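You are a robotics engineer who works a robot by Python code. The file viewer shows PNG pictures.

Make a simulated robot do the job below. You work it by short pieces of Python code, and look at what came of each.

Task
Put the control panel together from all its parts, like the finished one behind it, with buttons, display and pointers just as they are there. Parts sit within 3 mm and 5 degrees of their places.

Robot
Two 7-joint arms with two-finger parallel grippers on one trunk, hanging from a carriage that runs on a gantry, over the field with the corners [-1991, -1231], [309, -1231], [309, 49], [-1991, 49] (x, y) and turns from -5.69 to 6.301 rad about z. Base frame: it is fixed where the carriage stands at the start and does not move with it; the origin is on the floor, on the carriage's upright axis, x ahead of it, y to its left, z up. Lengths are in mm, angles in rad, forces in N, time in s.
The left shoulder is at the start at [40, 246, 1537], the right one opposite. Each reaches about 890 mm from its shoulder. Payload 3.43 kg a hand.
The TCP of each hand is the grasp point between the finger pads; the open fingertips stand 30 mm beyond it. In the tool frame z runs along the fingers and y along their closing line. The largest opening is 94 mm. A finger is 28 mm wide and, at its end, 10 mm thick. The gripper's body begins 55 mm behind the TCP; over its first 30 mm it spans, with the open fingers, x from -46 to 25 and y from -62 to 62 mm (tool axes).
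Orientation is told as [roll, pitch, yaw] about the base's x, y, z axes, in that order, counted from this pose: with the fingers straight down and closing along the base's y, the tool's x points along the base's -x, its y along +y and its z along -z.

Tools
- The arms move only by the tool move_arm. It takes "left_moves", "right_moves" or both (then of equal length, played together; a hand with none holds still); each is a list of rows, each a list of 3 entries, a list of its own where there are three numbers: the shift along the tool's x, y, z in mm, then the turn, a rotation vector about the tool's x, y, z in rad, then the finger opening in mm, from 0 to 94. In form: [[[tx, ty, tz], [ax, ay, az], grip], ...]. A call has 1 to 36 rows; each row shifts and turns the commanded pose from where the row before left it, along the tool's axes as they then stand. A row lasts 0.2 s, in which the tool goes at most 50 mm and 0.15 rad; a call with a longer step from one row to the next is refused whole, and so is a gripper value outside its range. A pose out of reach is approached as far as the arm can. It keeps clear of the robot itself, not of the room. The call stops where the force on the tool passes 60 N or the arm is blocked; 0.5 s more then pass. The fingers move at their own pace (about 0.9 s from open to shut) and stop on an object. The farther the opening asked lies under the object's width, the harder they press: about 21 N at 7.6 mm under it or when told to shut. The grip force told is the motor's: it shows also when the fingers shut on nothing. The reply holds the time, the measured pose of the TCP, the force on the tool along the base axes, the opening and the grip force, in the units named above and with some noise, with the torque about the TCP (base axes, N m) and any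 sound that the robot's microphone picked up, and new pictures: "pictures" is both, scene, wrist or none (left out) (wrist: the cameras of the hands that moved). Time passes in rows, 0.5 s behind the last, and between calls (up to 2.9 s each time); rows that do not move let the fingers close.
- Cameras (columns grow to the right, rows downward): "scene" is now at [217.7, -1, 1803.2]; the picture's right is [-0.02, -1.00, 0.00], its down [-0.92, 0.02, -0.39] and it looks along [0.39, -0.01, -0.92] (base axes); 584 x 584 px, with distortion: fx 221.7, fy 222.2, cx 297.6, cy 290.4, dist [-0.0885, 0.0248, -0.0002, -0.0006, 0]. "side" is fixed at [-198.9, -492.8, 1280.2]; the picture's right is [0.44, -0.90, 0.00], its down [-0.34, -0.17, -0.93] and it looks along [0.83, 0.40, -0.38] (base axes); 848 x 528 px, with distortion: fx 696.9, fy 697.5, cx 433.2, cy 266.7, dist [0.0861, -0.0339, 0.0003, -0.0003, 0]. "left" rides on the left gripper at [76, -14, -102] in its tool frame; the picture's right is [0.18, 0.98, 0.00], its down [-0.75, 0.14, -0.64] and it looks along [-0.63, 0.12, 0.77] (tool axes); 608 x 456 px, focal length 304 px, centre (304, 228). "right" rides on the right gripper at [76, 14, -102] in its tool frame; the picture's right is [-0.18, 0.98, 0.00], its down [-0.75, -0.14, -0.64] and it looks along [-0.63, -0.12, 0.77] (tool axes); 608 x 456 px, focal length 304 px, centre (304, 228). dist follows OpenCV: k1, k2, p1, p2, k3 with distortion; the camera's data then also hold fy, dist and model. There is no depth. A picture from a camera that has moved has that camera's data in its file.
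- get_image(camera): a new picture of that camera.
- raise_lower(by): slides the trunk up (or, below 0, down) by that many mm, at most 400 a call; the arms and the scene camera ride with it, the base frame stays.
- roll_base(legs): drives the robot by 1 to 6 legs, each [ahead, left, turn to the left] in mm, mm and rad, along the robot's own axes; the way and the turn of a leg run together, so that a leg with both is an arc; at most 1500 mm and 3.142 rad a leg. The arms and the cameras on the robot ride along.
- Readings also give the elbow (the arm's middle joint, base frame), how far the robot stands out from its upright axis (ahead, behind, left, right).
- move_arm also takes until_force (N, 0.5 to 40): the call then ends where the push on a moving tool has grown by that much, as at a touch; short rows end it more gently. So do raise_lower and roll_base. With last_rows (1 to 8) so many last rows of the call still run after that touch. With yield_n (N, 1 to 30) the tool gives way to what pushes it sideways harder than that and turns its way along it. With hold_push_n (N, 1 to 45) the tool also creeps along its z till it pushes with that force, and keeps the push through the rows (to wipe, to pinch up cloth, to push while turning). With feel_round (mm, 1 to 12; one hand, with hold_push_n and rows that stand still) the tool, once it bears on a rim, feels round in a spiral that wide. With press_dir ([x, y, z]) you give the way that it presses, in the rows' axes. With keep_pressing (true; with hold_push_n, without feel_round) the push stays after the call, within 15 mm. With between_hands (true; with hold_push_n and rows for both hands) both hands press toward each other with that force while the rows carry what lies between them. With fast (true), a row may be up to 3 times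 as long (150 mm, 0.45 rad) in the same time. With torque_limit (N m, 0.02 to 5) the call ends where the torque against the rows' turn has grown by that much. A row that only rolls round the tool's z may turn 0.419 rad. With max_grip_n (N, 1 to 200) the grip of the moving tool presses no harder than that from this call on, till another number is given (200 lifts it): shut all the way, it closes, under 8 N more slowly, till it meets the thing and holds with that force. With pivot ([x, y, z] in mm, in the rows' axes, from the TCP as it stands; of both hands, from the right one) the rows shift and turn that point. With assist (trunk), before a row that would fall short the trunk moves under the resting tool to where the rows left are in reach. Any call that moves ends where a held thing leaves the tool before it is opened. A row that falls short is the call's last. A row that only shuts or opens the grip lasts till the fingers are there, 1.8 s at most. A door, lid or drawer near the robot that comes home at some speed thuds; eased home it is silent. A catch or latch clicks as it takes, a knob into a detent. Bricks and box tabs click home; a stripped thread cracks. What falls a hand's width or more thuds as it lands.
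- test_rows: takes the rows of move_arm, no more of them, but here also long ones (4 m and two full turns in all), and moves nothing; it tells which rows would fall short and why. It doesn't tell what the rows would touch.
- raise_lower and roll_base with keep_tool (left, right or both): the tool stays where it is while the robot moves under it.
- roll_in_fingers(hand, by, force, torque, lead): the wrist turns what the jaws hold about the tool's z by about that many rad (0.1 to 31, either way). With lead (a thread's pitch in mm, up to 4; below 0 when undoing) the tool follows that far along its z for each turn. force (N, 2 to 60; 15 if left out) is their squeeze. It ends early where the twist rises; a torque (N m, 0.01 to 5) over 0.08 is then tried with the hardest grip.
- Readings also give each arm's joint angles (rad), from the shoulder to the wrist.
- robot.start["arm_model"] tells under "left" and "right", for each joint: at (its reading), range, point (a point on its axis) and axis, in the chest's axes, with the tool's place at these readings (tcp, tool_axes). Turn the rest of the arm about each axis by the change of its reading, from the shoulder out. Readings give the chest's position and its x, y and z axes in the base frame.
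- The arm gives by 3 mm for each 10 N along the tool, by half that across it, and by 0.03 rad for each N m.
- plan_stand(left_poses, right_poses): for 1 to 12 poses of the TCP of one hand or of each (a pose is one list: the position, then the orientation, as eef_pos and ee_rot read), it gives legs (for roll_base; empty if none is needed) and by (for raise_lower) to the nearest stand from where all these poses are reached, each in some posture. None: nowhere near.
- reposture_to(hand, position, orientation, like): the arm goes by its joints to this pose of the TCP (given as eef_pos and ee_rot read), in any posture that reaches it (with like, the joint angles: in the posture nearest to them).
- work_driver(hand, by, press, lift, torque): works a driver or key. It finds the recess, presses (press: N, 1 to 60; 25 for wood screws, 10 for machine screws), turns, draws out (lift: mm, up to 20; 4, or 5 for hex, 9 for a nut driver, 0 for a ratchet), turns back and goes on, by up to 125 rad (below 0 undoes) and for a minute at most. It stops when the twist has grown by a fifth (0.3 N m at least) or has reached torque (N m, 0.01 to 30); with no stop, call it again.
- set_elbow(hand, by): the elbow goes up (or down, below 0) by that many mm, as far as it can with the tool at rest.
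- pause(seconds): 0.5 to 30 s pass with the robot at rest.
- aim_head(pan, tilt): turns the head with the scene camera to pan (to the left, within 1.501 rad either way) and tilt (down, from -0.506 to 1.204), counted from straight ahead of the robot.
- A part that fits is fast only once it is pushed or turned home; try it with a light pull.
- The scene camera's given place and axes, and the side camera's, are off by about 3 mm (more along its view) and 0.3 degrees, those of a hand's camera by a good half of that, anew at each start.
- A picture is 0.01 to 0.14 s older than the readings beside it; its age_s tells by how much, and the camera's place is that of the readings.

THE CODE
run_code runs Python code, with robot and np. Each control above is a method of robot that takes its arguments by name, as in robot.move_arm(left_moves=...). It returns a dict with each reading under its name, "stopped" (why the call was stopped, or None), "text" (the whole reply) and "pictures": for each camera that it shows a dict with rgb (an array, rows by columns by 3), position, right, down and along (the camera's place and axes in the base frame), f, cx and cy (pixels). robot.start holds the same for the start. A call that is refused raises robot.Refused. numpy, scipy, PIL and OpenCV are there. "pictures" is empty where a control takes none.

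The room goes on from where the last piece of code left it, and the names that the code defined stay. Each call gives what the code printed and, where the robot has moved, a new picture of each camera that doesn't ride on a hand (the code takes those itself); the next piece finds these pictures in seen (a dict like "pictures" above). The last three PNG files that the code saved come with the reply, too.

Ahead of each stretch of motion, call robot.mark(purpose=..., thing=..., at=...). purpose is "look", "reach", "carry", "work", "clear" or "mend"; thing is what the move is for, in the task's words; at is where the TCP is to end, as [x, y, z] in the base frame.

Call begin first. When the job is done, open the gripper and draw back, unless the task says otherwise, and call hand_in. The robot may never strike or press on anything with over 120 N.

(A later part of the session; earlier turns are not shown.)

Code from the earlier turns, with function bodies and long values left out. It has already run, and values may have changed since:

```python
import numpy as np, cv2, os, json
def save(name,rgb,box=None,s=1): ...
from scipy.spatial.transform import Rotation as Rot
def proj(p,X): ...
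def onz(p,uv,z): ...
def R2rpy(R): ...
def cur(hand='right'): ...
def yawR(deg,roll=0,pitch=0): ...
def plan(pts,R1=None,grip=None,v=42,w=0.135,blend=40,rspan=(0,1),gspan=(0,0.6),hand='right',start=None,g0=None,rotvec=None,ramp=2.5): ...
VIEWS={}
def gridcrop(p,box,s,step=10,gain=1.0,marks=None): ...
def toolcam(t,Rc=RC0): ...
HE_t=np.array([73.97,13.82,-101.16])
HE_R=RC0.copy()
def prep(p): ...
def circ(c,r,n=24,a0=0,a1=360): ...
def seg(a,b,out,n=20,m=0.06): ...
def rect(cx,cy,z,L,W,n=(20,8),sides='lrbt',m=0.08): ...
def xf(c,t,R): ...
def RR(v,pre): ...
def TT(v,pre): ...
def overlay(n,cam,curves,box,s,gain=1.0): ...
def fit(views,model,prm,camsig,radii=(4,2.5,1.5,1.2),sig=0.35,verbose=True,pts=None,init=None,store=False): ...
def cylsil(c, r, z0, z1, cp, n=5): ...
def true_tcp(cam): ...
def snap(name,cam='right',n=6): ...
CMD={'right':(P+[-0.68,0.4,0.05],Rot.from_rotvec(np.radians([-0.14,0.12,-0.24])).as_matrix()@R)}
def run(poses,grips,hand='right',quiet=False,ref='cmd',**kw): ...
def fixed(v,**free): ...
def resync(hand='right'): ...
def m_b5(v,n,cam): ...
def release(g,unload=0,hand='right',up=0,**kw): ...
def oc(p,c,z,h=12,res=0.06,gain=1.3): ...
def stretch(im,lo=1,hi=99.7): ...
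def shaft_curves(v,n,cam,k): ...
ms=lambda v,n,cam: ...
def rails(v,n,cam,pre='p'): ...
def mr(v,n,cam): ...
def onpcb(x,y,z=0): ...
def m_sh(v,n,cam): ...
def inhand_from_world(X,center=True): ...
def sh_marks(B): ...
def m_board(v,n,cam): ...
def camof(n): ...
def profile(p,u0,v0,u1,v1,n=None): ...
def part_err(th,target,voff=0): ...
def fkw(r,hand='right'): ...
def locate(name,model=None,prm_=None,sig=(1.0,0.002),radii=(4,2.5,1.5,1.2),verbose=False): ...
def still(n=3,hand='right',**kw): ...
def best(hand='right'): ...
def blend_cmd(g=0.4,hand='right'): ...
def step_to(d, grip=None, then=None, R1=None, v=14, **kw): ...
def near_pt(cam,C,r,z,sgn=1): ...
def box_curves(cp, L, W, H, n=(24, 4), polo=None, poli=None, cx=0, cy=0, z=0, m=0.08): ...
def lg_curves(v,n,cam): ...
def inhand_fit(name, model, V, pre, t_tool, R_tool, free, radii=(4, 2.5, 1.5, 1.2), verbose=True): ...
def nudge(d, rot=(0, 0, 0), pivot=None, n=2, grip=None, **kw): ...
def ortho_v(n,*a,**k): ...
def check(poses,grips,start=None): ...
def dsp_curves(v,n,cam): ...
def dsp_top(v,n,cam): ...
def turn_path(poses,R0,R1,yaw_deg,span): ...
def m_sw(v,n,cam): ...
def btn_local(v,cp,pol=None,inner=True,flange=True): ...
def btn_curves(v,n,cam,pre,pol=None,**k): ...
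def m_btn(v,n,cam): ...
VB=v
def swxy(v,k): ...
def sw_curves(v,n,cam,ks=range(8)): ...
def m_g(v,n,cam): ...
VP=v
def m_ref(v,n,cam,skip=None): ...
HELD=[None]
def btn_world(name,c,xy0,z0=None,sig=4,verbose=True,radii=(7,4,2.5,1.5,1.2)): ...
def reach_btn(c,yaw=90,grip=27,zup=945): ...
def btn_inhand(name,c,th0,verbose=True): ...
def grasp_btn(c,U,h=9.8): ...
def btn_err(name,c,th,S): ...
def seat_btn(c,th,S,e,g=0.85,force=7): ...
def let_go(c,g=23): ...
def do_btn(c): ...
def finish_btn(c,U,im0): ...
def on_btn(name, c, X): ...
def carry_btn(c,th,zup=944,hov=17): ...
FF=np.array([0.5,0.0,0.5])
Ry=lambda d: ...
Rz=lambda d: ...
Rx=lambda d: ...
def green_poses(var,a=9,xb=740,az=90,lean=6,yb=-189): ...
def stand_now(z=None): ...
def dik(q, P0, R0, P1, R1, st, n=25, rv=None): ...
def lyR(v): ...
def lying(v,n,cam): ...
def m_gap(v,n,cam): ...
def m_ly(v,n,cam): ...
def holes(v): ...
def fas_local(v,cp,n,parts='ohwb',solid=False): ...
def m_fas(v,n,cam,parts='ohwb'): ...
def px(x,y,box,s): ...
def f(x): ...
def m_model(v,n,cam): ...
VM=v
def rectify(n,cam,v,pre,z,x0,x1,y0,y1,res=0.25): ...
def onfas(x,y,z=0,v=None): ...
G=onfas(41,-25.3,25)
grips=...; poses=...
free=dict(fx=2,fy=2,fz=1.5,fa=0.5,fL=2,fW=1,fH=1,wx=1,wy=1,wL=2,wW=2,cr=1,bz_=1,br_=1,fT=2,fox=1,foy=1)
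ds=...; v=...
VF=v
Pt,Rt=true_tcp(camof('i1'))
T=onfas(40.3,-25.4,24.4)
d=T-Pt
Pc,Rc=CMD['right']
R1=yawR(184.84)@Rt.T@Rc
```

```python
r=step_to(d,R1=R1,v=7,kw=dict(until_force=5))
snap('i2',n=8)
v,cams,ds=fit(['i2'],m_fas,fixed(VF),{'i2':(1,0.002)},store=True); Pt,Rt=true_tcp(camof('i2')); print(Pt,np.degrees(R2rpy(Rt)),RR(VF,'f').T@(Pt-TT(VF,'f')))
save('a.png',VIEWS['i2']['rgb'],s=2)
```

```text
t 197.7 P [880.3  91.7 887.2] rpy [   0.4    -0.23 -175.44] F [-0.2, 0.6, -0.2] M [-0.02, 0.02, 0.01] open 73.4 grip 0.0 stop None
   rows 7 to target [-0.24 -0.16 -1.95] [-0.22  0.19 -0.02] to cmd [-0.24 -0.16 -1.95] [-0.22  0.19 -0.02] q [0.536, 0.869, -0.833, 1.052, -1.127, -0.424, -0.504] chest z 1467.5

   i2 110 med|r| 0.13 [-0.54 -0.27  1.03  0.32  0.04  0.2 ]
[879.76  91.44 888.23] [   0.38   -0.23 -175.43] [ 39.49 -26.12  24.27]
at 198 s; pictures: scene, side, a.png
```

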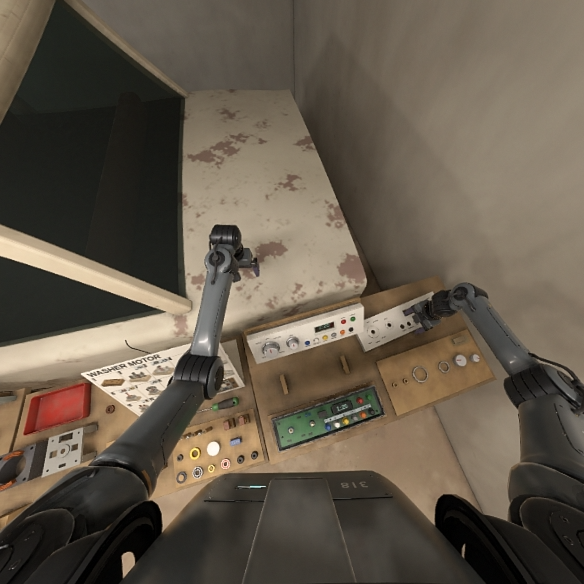

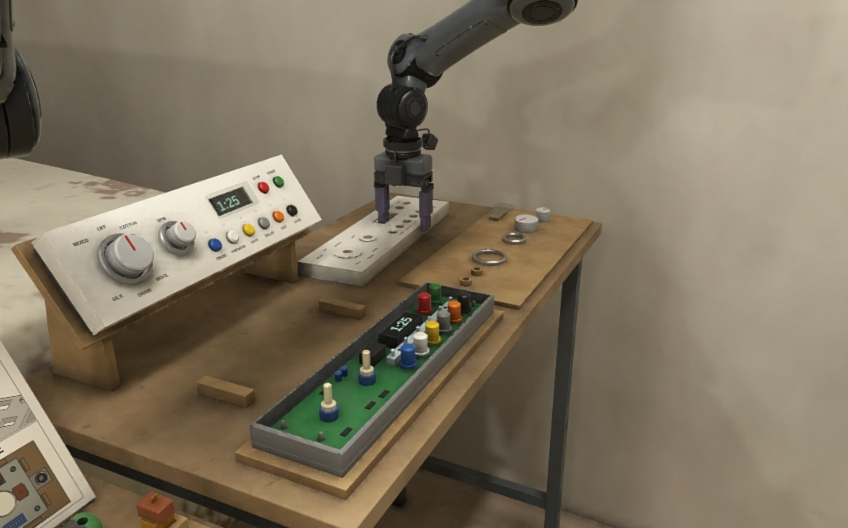

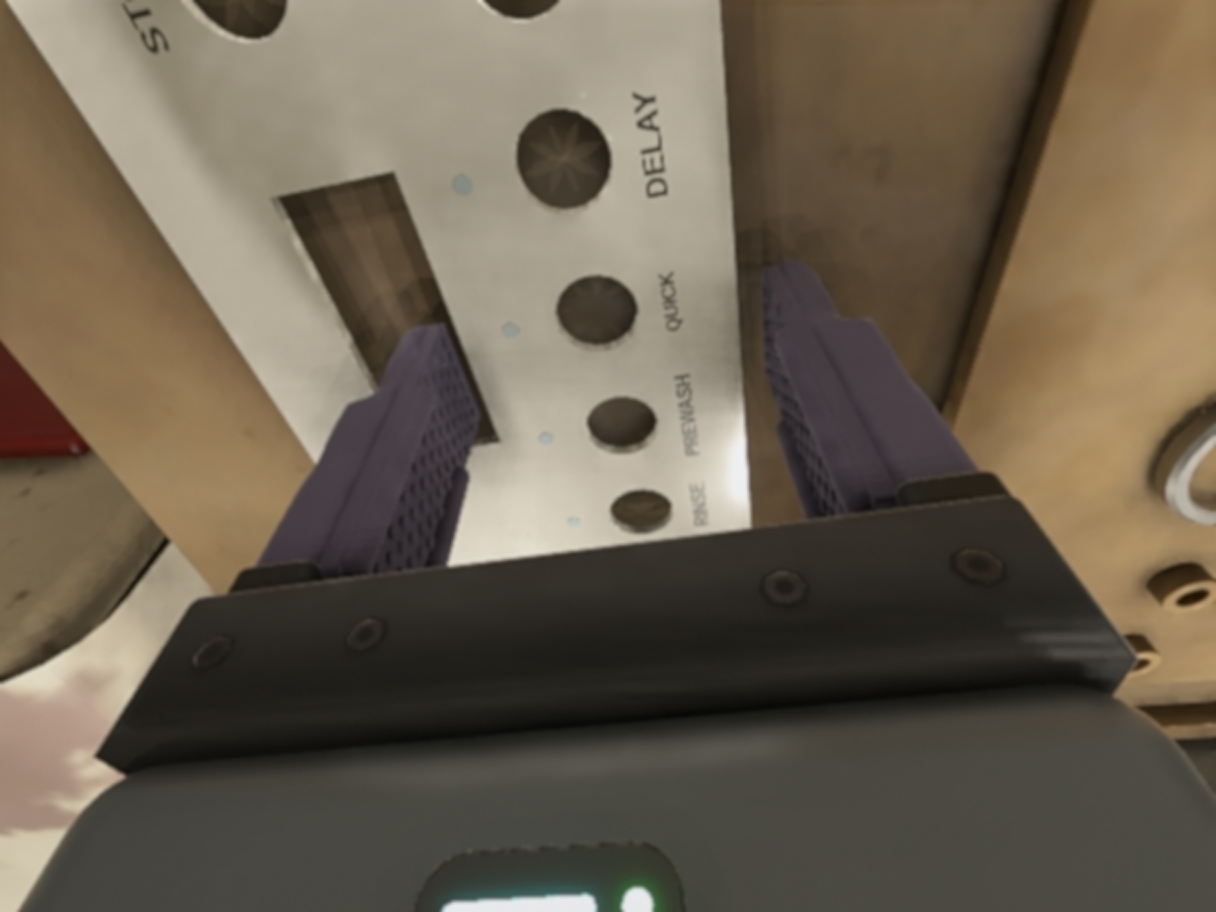

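```python
r=run([CMD['right']],[0]); HELD[0]='fascia'
snap('i3',n=8)
def fas_inhand(name,t0,R0,verbose=True):
    mod=lambda v,n,cam: m_fas(v,'i',cam,'ohw')
    t,R_,v,cam=inhand_fit(name,mod,VF,'f',t0,R0,dict(x=2,y=2,z=2,rx=2,ry=2,a=1),verbose=verbose)
    return t,R_,overlay(name+'_t',cam,mod(v,name,cam),(60,0,420,290),4,0.8)
t0=Rt.T@(TT(VF,'f')-Pt); R0=Rt.T@RR(VF,'f')
tf,Rf_,im=fas_inhand('i3',t0,R0); print(t0,tf,np.degrees(Rot.from_matrix(Rf_@R0.T).as_rotvec()))
save('a.png',im)
```

```text
t 198.7 P [880.3  91.8 887.2] rpy [   0.34   -0.29 -175.55] F [0.0, 0.5, 0.6] M [-0.14, -0.02, -0.08] open 62.8 grip 20.7 stop None
   rows 1 to target [-0.24 -0.06 -1.95] [-0.16  0.25 -0.13] to cmd [-0.24 -0.06 -1.95] [-0.16  0.25 -0.13] q [0.536, 0.869, -0.833, 1.054, -1.126, -0.424, -0.504] chest z 1467.5
fx=39.51(0.06)  fy=-25.34(0.08)  fz=-23.96(0.17)  fa=-179.84(0.07)  frx=0.39(0.17)  fry=-0.27(0.16)
   i3_t 98 med|r| 0.13 
[-39.51 -26.09  24.25] [-39.51 -25.34  23.96] [0.01 0.03 0.11]
at 199 s; pictures: scene, side, a.png
```

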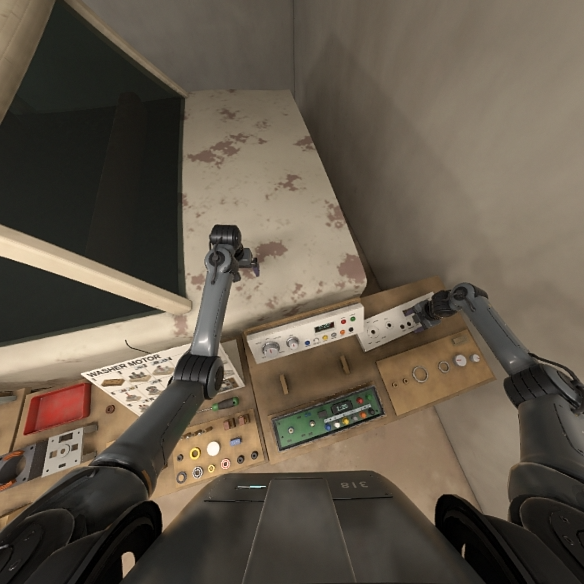

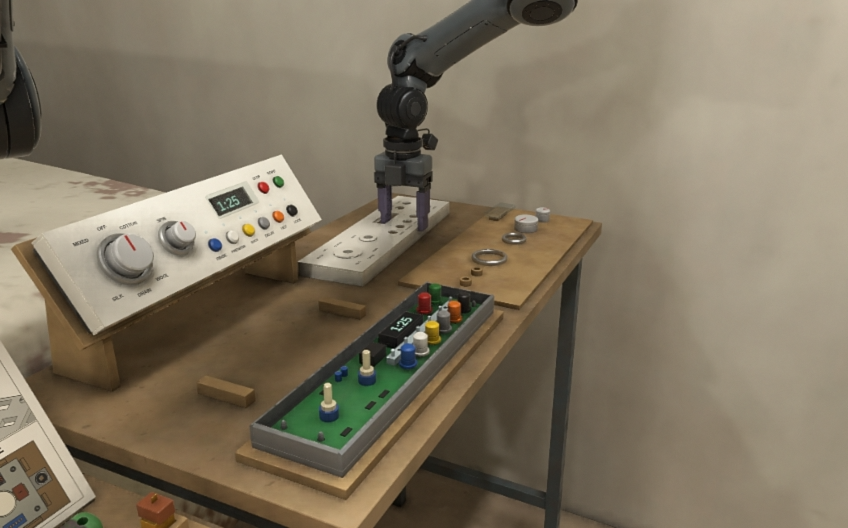

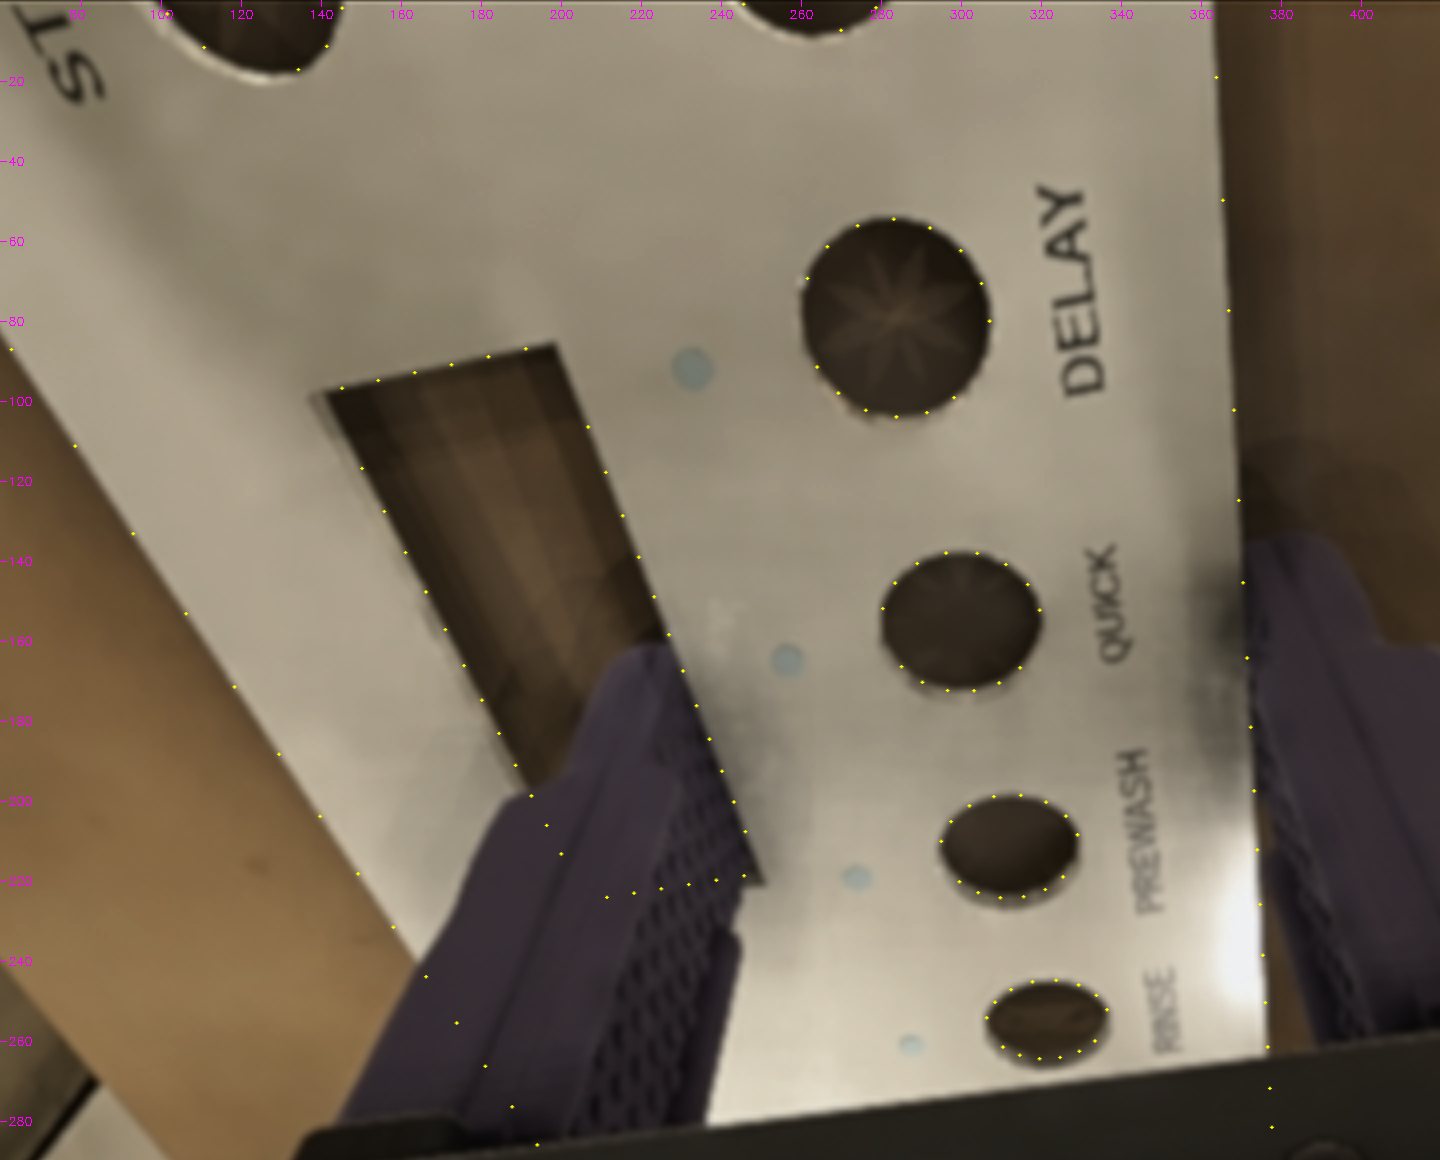

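```python
cam=camof('h1s'); t,R=TT(VM,'m'),RR(VM,'m')
def onplane(cam,uv,t,R,z):
    a=onz(cam,uv,800.);b=onz(cam,uv,1000.); a=R.T@(np.array(a)-t); b=R.T@(np.array(b)-t); return a+(b-a)*(z-a[2])/(b[2]-a[2])
for uv in [(307.5,226.5),(310.5,231),(86,345),(15,245)]:
    for z in(-35,-45,-55):
        l=onplane(cam,uv,t,R,z); print(uv,z,l.round(0),(t+R@l).round(0))
for uv in[(295.5,284.5),(245,274),(292.5,283)]: print(uv,onz(cam,uv,841.4))
save('a.png',gridcrop(VIEWS['h1s'],(220,195,380,300),8,gain=1.6))
```

```text
(307.5, 226.5) -35 [202. -55. -35.] [647. 136. 923.]
(307.5, 226.5) -45 [213. -54. -45.] [659. 144. 918.]
(307.5, 226.5) -55 [225. -53. -55.] [670. 153. 913.]
(310.5, 231) -35 [202. -63. -35.] [647. 131. 916.]
(310.5, 231) -45 [214. -62. -45.] [659. 139. 911.]
(310.5, 231) -55 [225. -61. -55.] [671. 148. 906.]
(86, 345) -35 [-204.  -63.  -35.] [242. 133. 915.]
(86, 345) -45 [-198.  -62.  -45.] [248. 142. 910.]
(86, 345) -55 [-192.  -61.  -55.] [254. 151. 905.]
(15, 245) -35 [-207.   63.  -35.] [ 239.  206. 1018.]
(15, 245) -45 [-201.   65.  -45.] [ 245.  215. 1014.]
(15, 245) -55 [-195.   68.  -55.] [ 251.  225. 1010.]
(295.5, 284.5) [603.03 133.38 841.4 ]
(245, 274) [601.7  230.27 841.4 ]
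(292.5, 283) [605.71 141.01 841.4 ]
at 199 s; pictures: a.png
```

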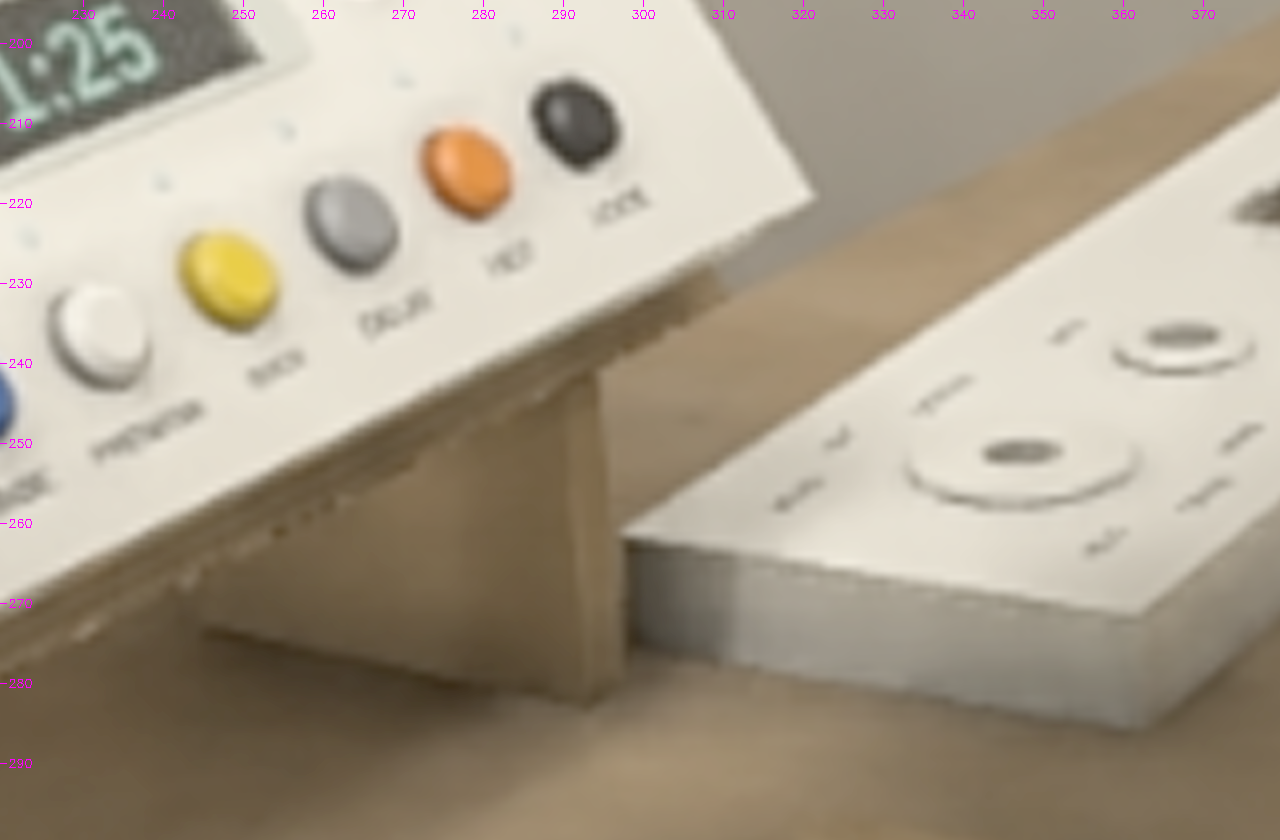

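```python
Pc,Rc=CMD['right']
robot.mark(purpose='carry',thing='fascia',at=[473.2,-157.3,912])
r=run([(Pc+[0,-0.2*z*(z>5),z],Rc) for z in(2,6,12,17,19)],[0]*5)
snap('i4',n=8); snap('i4s','side')
tf2,Rf2,im=fas_inhand('i4',tf,Rf_); print(tf2-tf,np.degrees(Rot.from_matrix(Rf2@Rf_.T).as_rotvec()))
save('a.png',gridcrop(VIEWS['i4s'],(290,165,460,295),8,gain=0.9))
```

```text
t 199.9 P [879.6  87.4 907.7] rpy [   0.46   -0.11 -175.44] F [0.4, 0.2, -2.5] M [-0.06, -0.12, -0.03] open 62.8 grip 20.6 stop None
   rows 5 to target [-0.94 -0.66 -0.45] [-0.26  0.07 -0.02] to cmd [-0.94 -0.66 -0.45] [-0.26  0.07 -0.02] q [0.525, 0.913, -0.813, 1.138, -1.171, -0.433, -0.447] chest z 1467.5
fx=39.47(0.07)  fy=-25.36(0.09)  fz=-23.80(0.17)  fa=-179.82(0.07)  frx=0.40(0.19)  fry=-0.10(0.17)
   i4_t 98 med|r| 0.16 
[ 0.04 -0.01 -0.16] [ 0.   -0.16 -0.02]
at 200 s; pictures: scene, side, a.png
```

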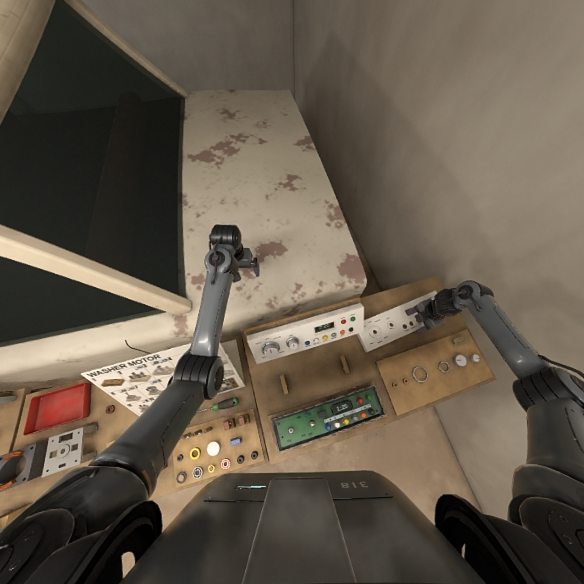

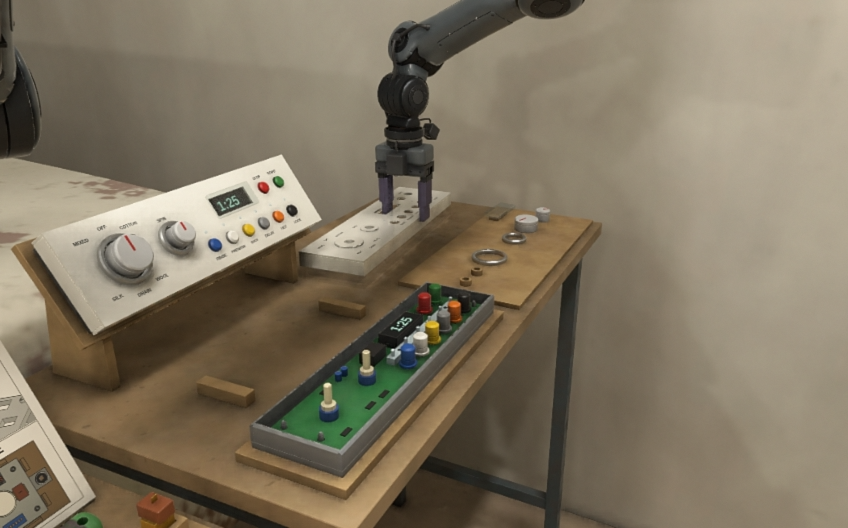

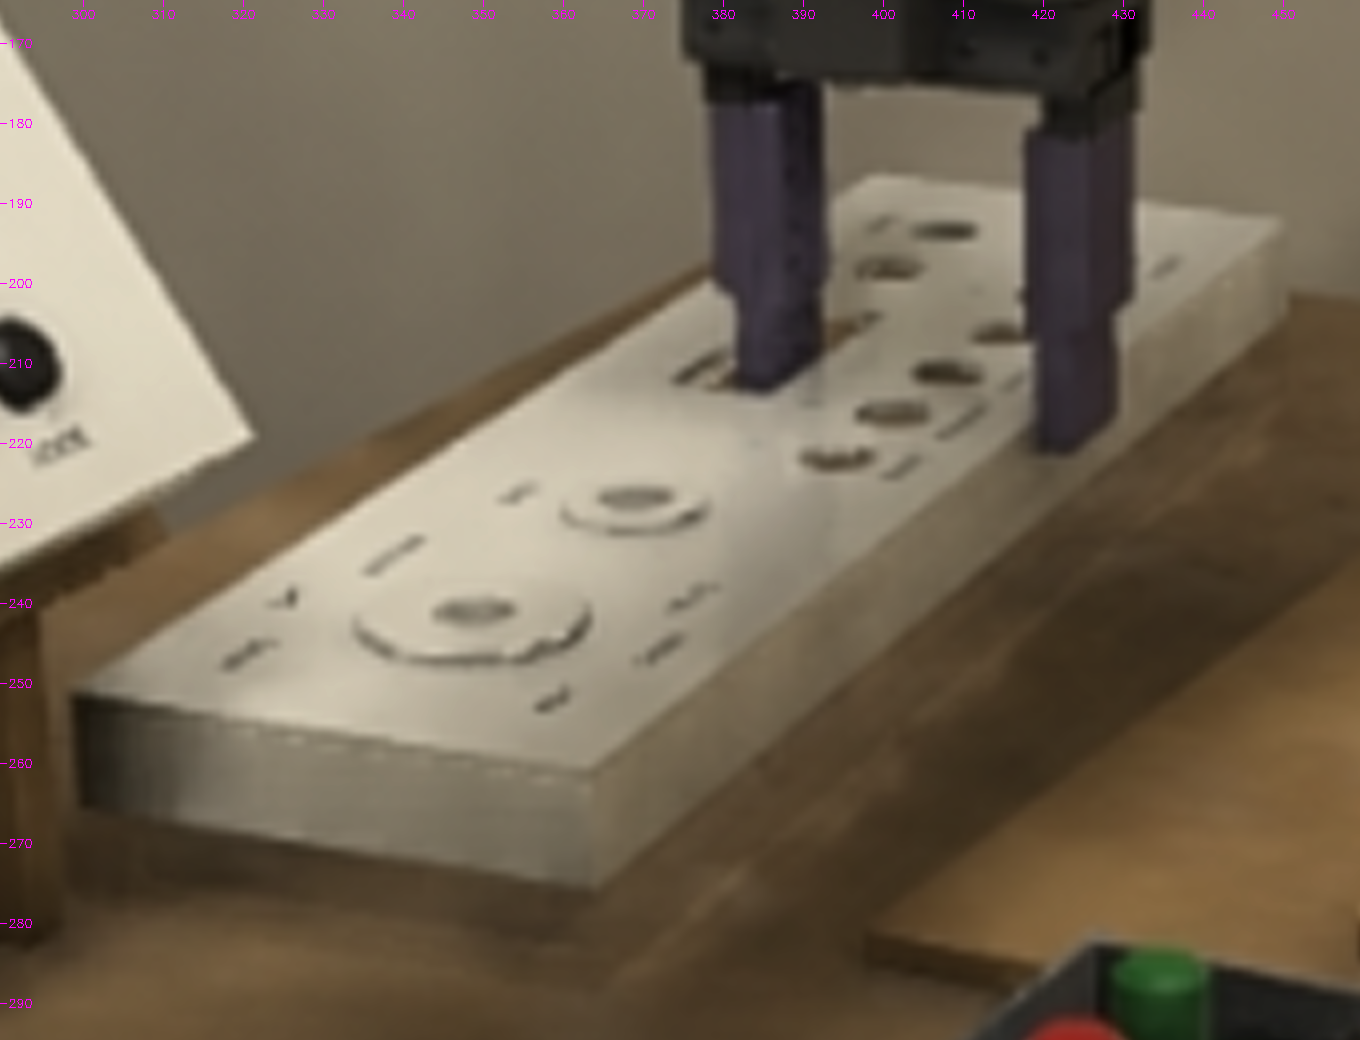

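```python
blend_cmd(0.4); Pc,Rc=CMD['right']
Rtool=Rf2.T.copy(); FT=np.array([433.7,-132.15,918.]); T=FT-Rtool@tf2; off=T-FT; print(T,np.degrees(R2rpy(Rtool)),FF)
poses,grips=plan([np.array([836,42,900.])+off,np.array([740,-55,946.])+off,T+[0,0,28],T],Rtool,0,start=CMD['right'],v=36,blend=30,rspan=(0.1,0.8),ramp=4)
for P,R in poses:
    c=[P+R@(tf2+Rf2@np.array(k)) for k in[(-197.5,57.5,0),(-197.5,-57.5,-24),(197.5,-57.5,-24)]]; print(*[x.round(0) for x in c])
if check(poses,grips):
    r=run(poses,grips); snap('i5',n=8); snap('i5s','side',n=12); snap('i5c','scene',n=8)
    tf3,Rf3,im=fas_inhand('i5',tf2,Rf2); print(tf3-tf2,np.degrees(Rot.from_matrix(Rf3@Rf2.T).as_rotvec()))
    save('a.png',gridcrop(VIEWS['i5s'],(220,230,520,510),4,gain=1.0,step=20)); save('b.png',VIEWS['i5']['rgb'],s=2)
```

```text
[ 473.14 -157.46  941.91] [  0.4   -0.1  179.82] [0.5 0.  0.5]
[637. 145. 885.] [647.  30. 861.] [1040.   63.  862.]
[636. 130. 889.] [646.  16. 864.] [1039.   48.  865.]
[634. 107. 894.] [644.  -8. 870.] [1038.   25.  870.]
[626.  78. 902.] [635. -37. 878.] [1028.   -6.  879.]
[605.  54. 914.] [613. -61. 889.] [1007.  -33.  890.]
[582.  32. 925.] [589. -83. 901.] [983. -58. 901.]
[558.  10. 936.] [ 565. -105.  912.] [959. -83. 912.]
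[531.  -8. 944.] [ 536. -123.  920.] [ 931. -105.  921.]
[498. -17. 946.] [ 502. -132.  922.] [ 897. -117.  922.]
[464. -24. 946.] [ 468. -139.  922.] [ 862. -127.  922.]
[430. -31. 946.] [ 433. -146.  922.] [ 828. -137.  922.]
[396. -38. 946.] [ 398. -153.  922.] [ 793. -146.  922.]
[362. -45. 946.] [ 363. -160.  922.] [ 758. -156.  922.]
[329. -52. 946.] [ 329. -167.  922.] [ 724. -166.  922.]
[294. -60. 946.] [ 294. -175.  922.] [ 689. -175.  922.]
[262. -68. 946.] [ 262. -183.  922.] [ 657. -183.  922.]
[241. -73. 938.] [ 241. -188.  914.] [ 636. -188.  914.]
[236. -75. 924.] [ 236. -190.  900.] [ 631. -190.  900.]
[236. -75. 918.] [ 236. -190.  894.] [ 631. -190.  894.]
19 every row is in reach
t 204.3 P [ 473.  -158.2  941.3] rpy [   0.63    0.   -179.85] F [-0.2, -0.1, -2.1] M [-0.08, -0.1, 0.01] open 62.8 grip 21.2 stop None
   rows 19 to target [-0.14 -0.74 -0.61] [-0.23 -0.1   0.33] to cmd [-0.14 -0.74 -0.61] [-0.23 -0.1   0.33] q [0.661, 0.648, -1.908, 2.218, -1.253, -1.1, 1.239] chest z 1467.0
fx=39.64(0.07)  fy=-25.30(0.10)  fz=-23.60(0.18)  fa=-179.81(0.08)  frx=0.28(0.20)  fry=-0.02(0.18)
   i5_t 99 med|r| 0.22 
[-0.17  0.06 -0.2 ] [-0.11 -0.08 -0.01]
at 204 s; pictures: scene, side, a.png, b.png
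```

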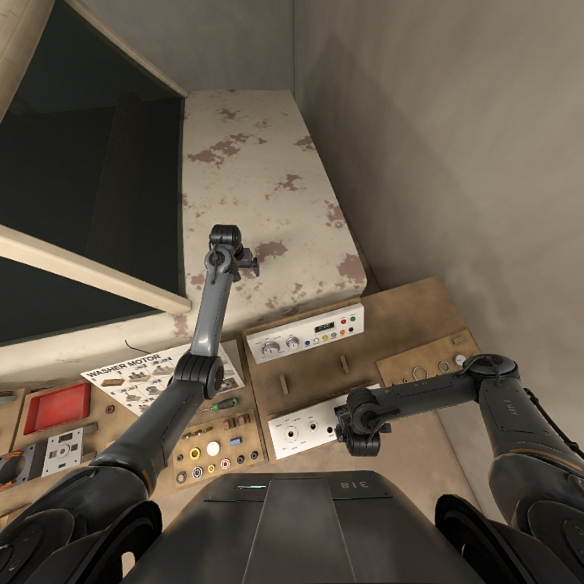

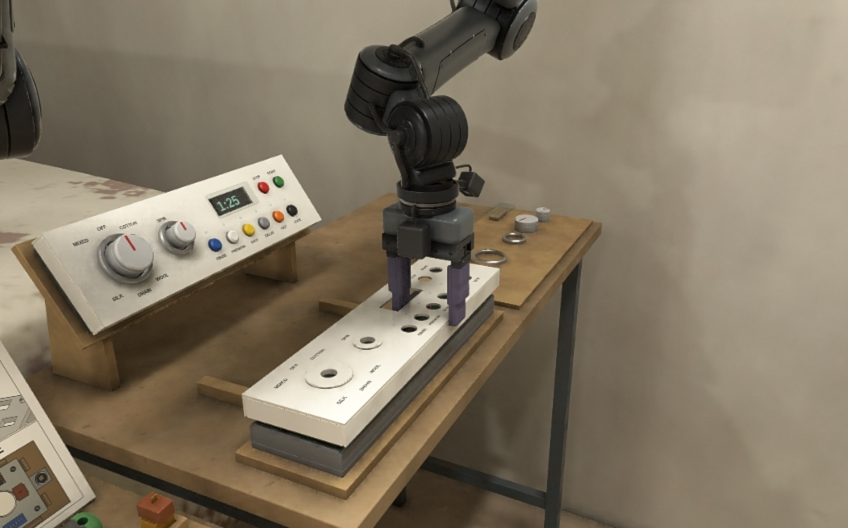

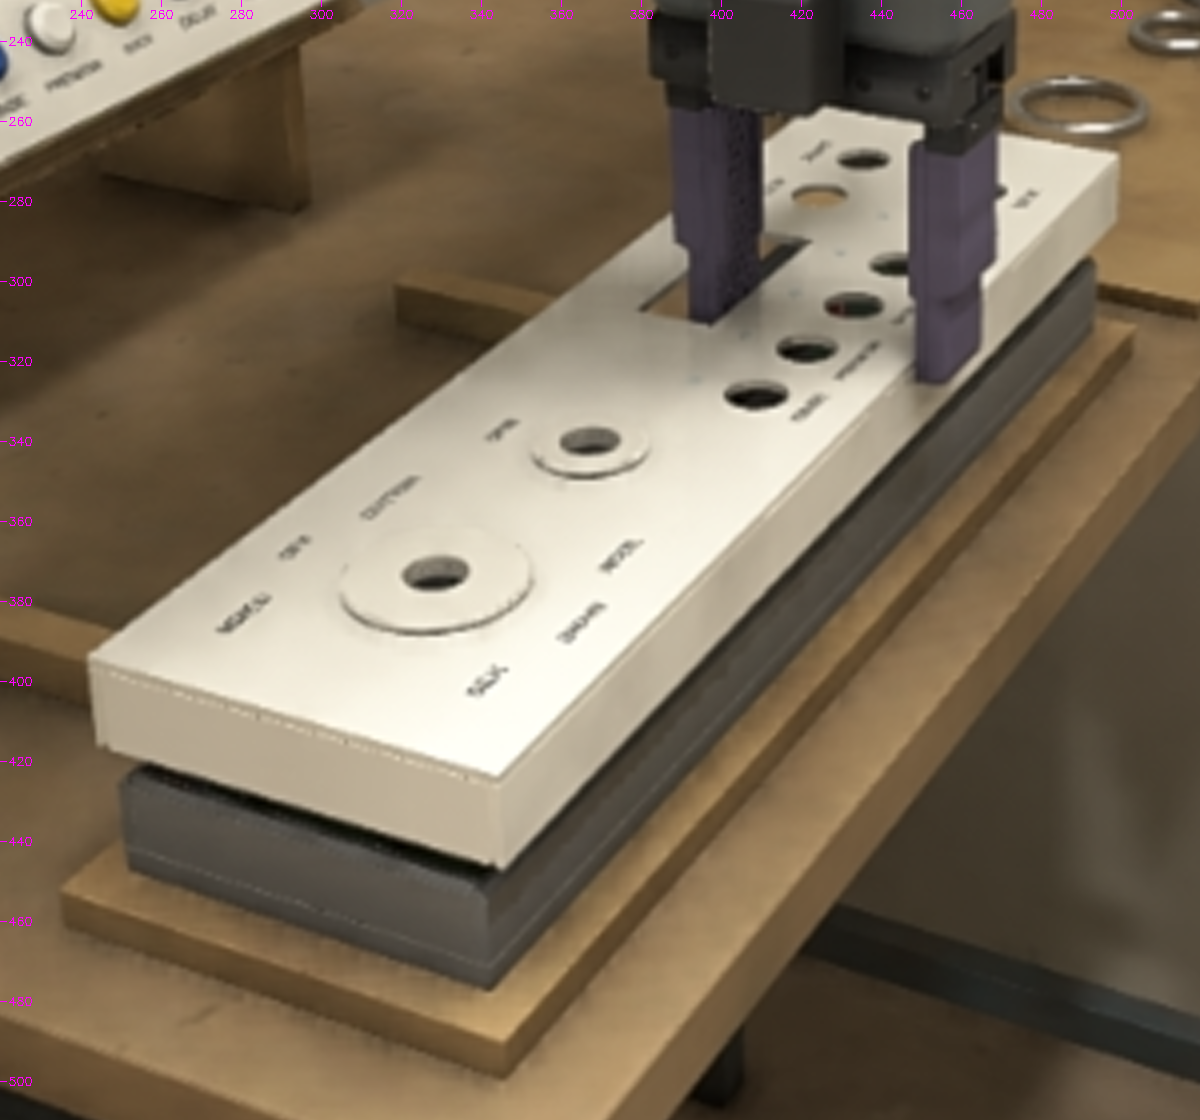

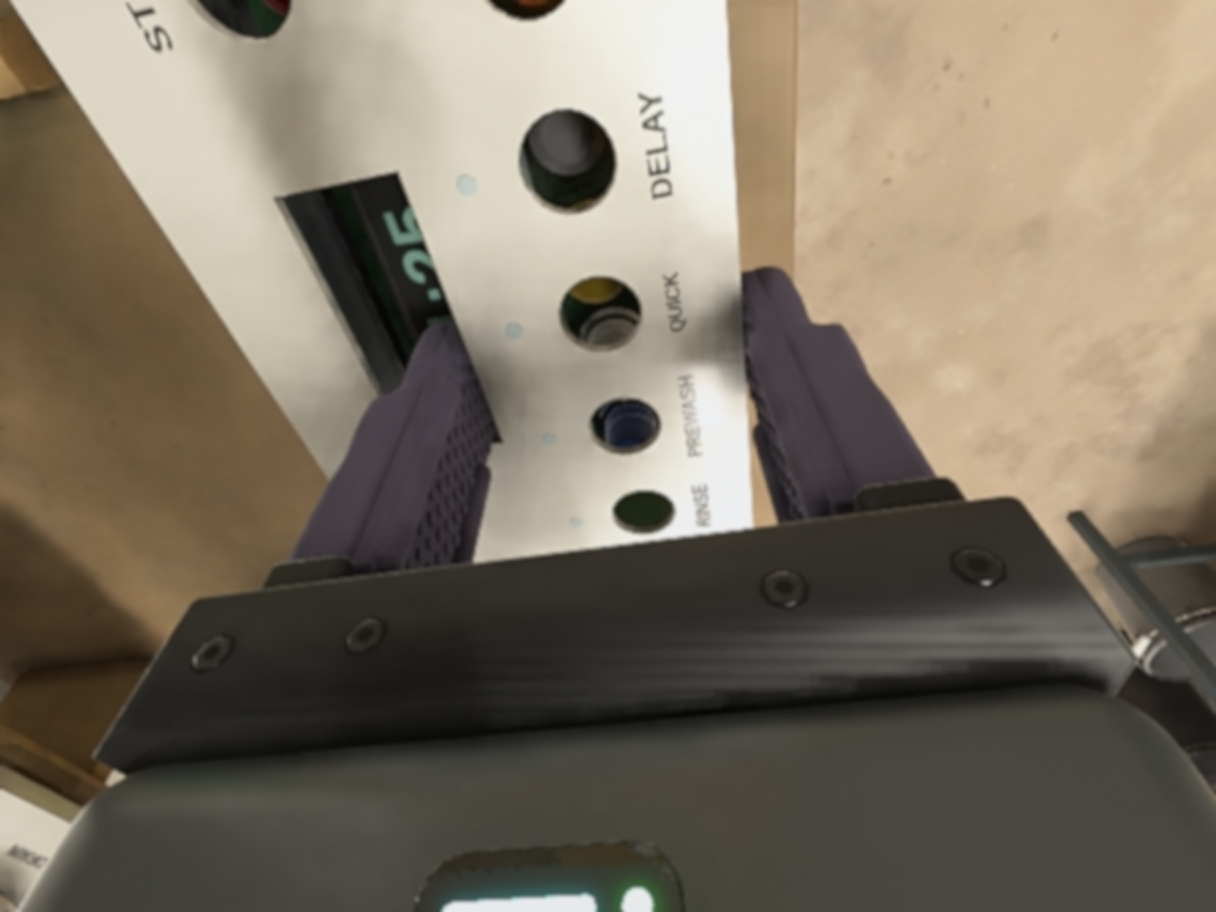

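```python
def fas_world(Pt,Rt,t,R): 
    e=Rot.from_matrix(Rt@R).as_euler('xyz',degrees=True); p=Pt+Rt@t; return dict(fx=p[0],fy=p[1],fz=p[2],frx=e[0],fry=e[1],fa=e[2])
pr=lambda w:print(' '.join('%s=%.2f'%(k,w[k]) for k in('fx','fy','fz','frx','fry','fa')))
w1=fas_world(*cur(),tf3,Rf3); w2=fas_world(*best(),tf3,Rf3); pr(w1); pr(w2)
def mask_hand(name,tcp,op):
    p=prep(VIEWS[name]); cam=camof(name); P,R=tcp; m=np.zeros(p['rgb'].shape[:2],np.uint8); o=op/2
    bx=[(-17,17,o-1,o+20,-60,31),(-17,17,-o-20,-o+1,-60,31),(-52,30,-66,66,-260,-52)]
    for b in bx:
        pts=np.array([[x,y,z] for x in b[:2] for y in b[2:4] for z in b[4:]])@R.T+P
        cv2.fillConvexPoly(m,cv2.convexHull(proj(cam,pts).round().astype(np.int32)),1)
    p['mask']=cv2.dilate(m,np.ones((5,5),np.uint8))>0
def m_fas_side(v,n,cam):
    t,R=TT(v,'f'),RR(v,'f'); cp=R.T@(cam['position']-t); ox,oy=v['fox'],v['foy']
    o=[(rect(ox,oy,0,v['fL'],v['fW'],(40,14),'tr',0.04),-1),(rect(ox,oy,0,v['fL'],v['fW'],(40,14),'lb',0.04),-1),(rect(ox,oy,-v['fH'],v['fL'],v['fW'],(40,14),'b',0.04),-1),(rect(ox,oy,-v['fH2'],v['fL'],v['fW'],(40,14),'l',0.06),-1)]
    for sg,y in((1,1),):
        o+=[(seg((ox-v['fL']/2,oy+v['fW']/2,-2),(ox-v['fL']/2,oy+v['fW']/2,-v['fH']+2),(0,1,0),6),-1),(seg((ox+v['fL']/2,oy-v['fW']/2,-2),(ox+v['fL']/2,oy-v['fW']/2,-v['fH']+2),(0,-1,0),6),-1)]
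    o+=fas_local(v,cp,n,'hb')
    return [(xf(c,t,R),p_) for c,p_ in o]
def m_house_side(v,n,cam):
    t,R=np.array([v['hX'],v['hY'],v['hZ']]),RR(v,'h')
    o=[(rect(0,0,v['hB'],v['hL'],v['hW'],(30,10),'lb',m=0.04),(1,0.3,-0.6))]
    o+=[(seg((-v['hL']/2,v['hW']/2,-16),(-v['hL']/2,v['hW']/2,v['hB']+2),(0,1,0),6),(1,0.3,-0.6)),(seg((v['hL']/2,-v['hW']/2,-16),(v['hL']/2,-v['hW']/2,v['hB']+2),(0,-1,0),6),(1,0.3,-0.6))]
    return [(xf(c,t,R),p_) for c,p_ in o]
VF['fH2']=23.
mask_hand('i5s',cur(),62.8)
v,cams,_=fit(['i5s'],m_fas_side,fixed(dict(VF,**w1),fx=2,fy=2,fz=0.7,frx=0.3,fry=0.3,fa=0.5,fH2=1),{}); w3=v
for n in('i5s','i1s'): fit([n],m_house_side,fixed(VP,hX=2,hY=2,ha=0.5),{})
save('a.png',overlay('i5s',cams['i5s'],m_fas_side(v,'i5s',cams['i5s'])+m_house_side(VP,'i5s',cams['i5s']),(220,230,520,510),4,1.0))
```

```text
fx=433.29 fy=-133.26 fz=917.42 frx=-0.35 fry=-0.02 fa=0.34
fx=434.30 fy=-132.81 fz=917.31 frx=-0.32 fry=0.01 fa=0.33
fx=432.79(0.65)  fy=-135.22(0.37)  fz=917.42(0.39)  fa=0.33(0.07)  fH2=24.98(0.24)  frx=-0.44(0.12)  fry=-0.29(0.07)
   i5s 185 med|r| 0.17 
hX=433.66(0.24)  hY=-132.42(0.15)  ha=-0.14(0.08)
   i5s 49 med|r| 0.09 
hX=433.74(0.24)  hY=-132.39(0.15)  ha=-0.15(0.08)
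   i1s 49 med|r| 0.09
at 204 s; pictures: a.png
```

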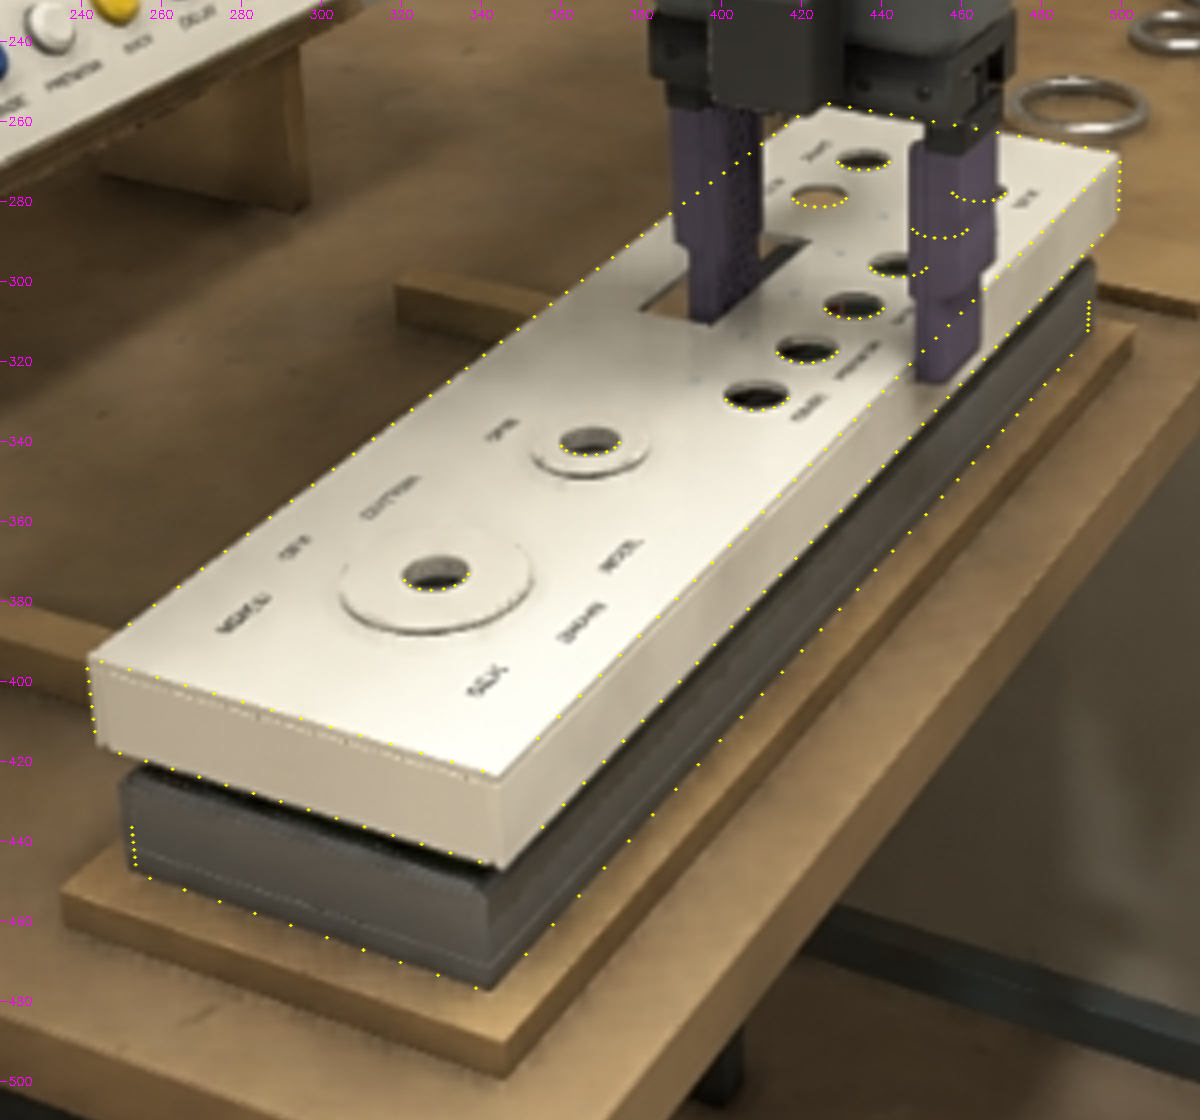

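```python
vh,_,_=fit(['i5s'],m_house_side,fixed(dict(VP,hB=-27.7,hL=387,hW=107),hX=2,hY=2,ha=0.3,hL=2,hW=2,hB=0.3),{})
# caps through the holes, in the hand camera
p=VIEWS['i5']; prep(p); c=toolcam(HE_t,HE_R); m=np.ones((456,608),np.uint8)
for x,y in holes(VF):
    for z in(0,):
        a=proj(c,circ((x,y,0),8.0,30)[0]@Rf3.T+tf3); b=proj(c,circ((x,y,-3),8.0,30)[0]@Rf3.T+tf3)
        m1=np.zeros_like(m);m2=np.zeros_like(m); cv2.fillPoly(m1,[a.round().astype(np.int32)],1); cv2.fillPoly(m2,[b.round().astype(np.int32)],1); m[(m1&m2)>0]=0
VIEWS['i5h']=dict(p,mask=m>0)
def m_caps(v,n,cam):
    o=[]
    for k in range(8):
        x,y=swxy(v,k); b=onpcb(x,y,2.6); cp=cam['position']-b; a=np.degrees(np.arctan2(cp[1],cp[0]))
        o+=[(circ(b+[0,0,VB['bz']],VB['br'],24,a+90,a+270),-1)]
        if k in(0,1): o+=[(cylsil(b,VB['br'],b[2]+6,b[2]+18,cam['position'],10),-1),(circ(b+[0,0,0.3],VB['bf'],16,a-70,a+70),-1)]
    return o
im0=overlay('i5',camof('i5'),m_caps(VP,'i5',camof('i5')),(235,0,345,275),5,2.0)
v,cams,ds=fit(['i5h'],m_caps,fixed(VP),{'i5h':(2,2,0.7,0.0015,0.0015,0.0015)},radii=(4,2.5,1.5,1.2))
Pt,Rt=true_tcp(cams['i5h']); w4=fas_world(Pt,Rt,tf3,Rf3); pr(w4)
save('a.png',np.hstack([gridcrop(p,(235,0,345,275),5,gain=2.0,step=20),im0,overlay('i5',cams['i5h'],m_caps(VP,'i5',cams['i5h']),(235,0,345,275),5,2.0)]))
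```

```text
hX=432.80(0.67)  hY=-133.11(0.32)  ha=-0.07(0.07)  hL=386.59(1.11)  hW=105.65(0.45)  hB=-27.76(0.29)
   i5s 51 med|r| 0.04 

   i5h 47 med|r| 0.50 [ 0.71 -0.53 -0.9  -0.15 -0.41  0.91]
fx=434.01 fy=-133.92 fz=916.47 frx=-0.35 fry=-0.05 fa=0.39
at 204 s; pictures: a.png
```

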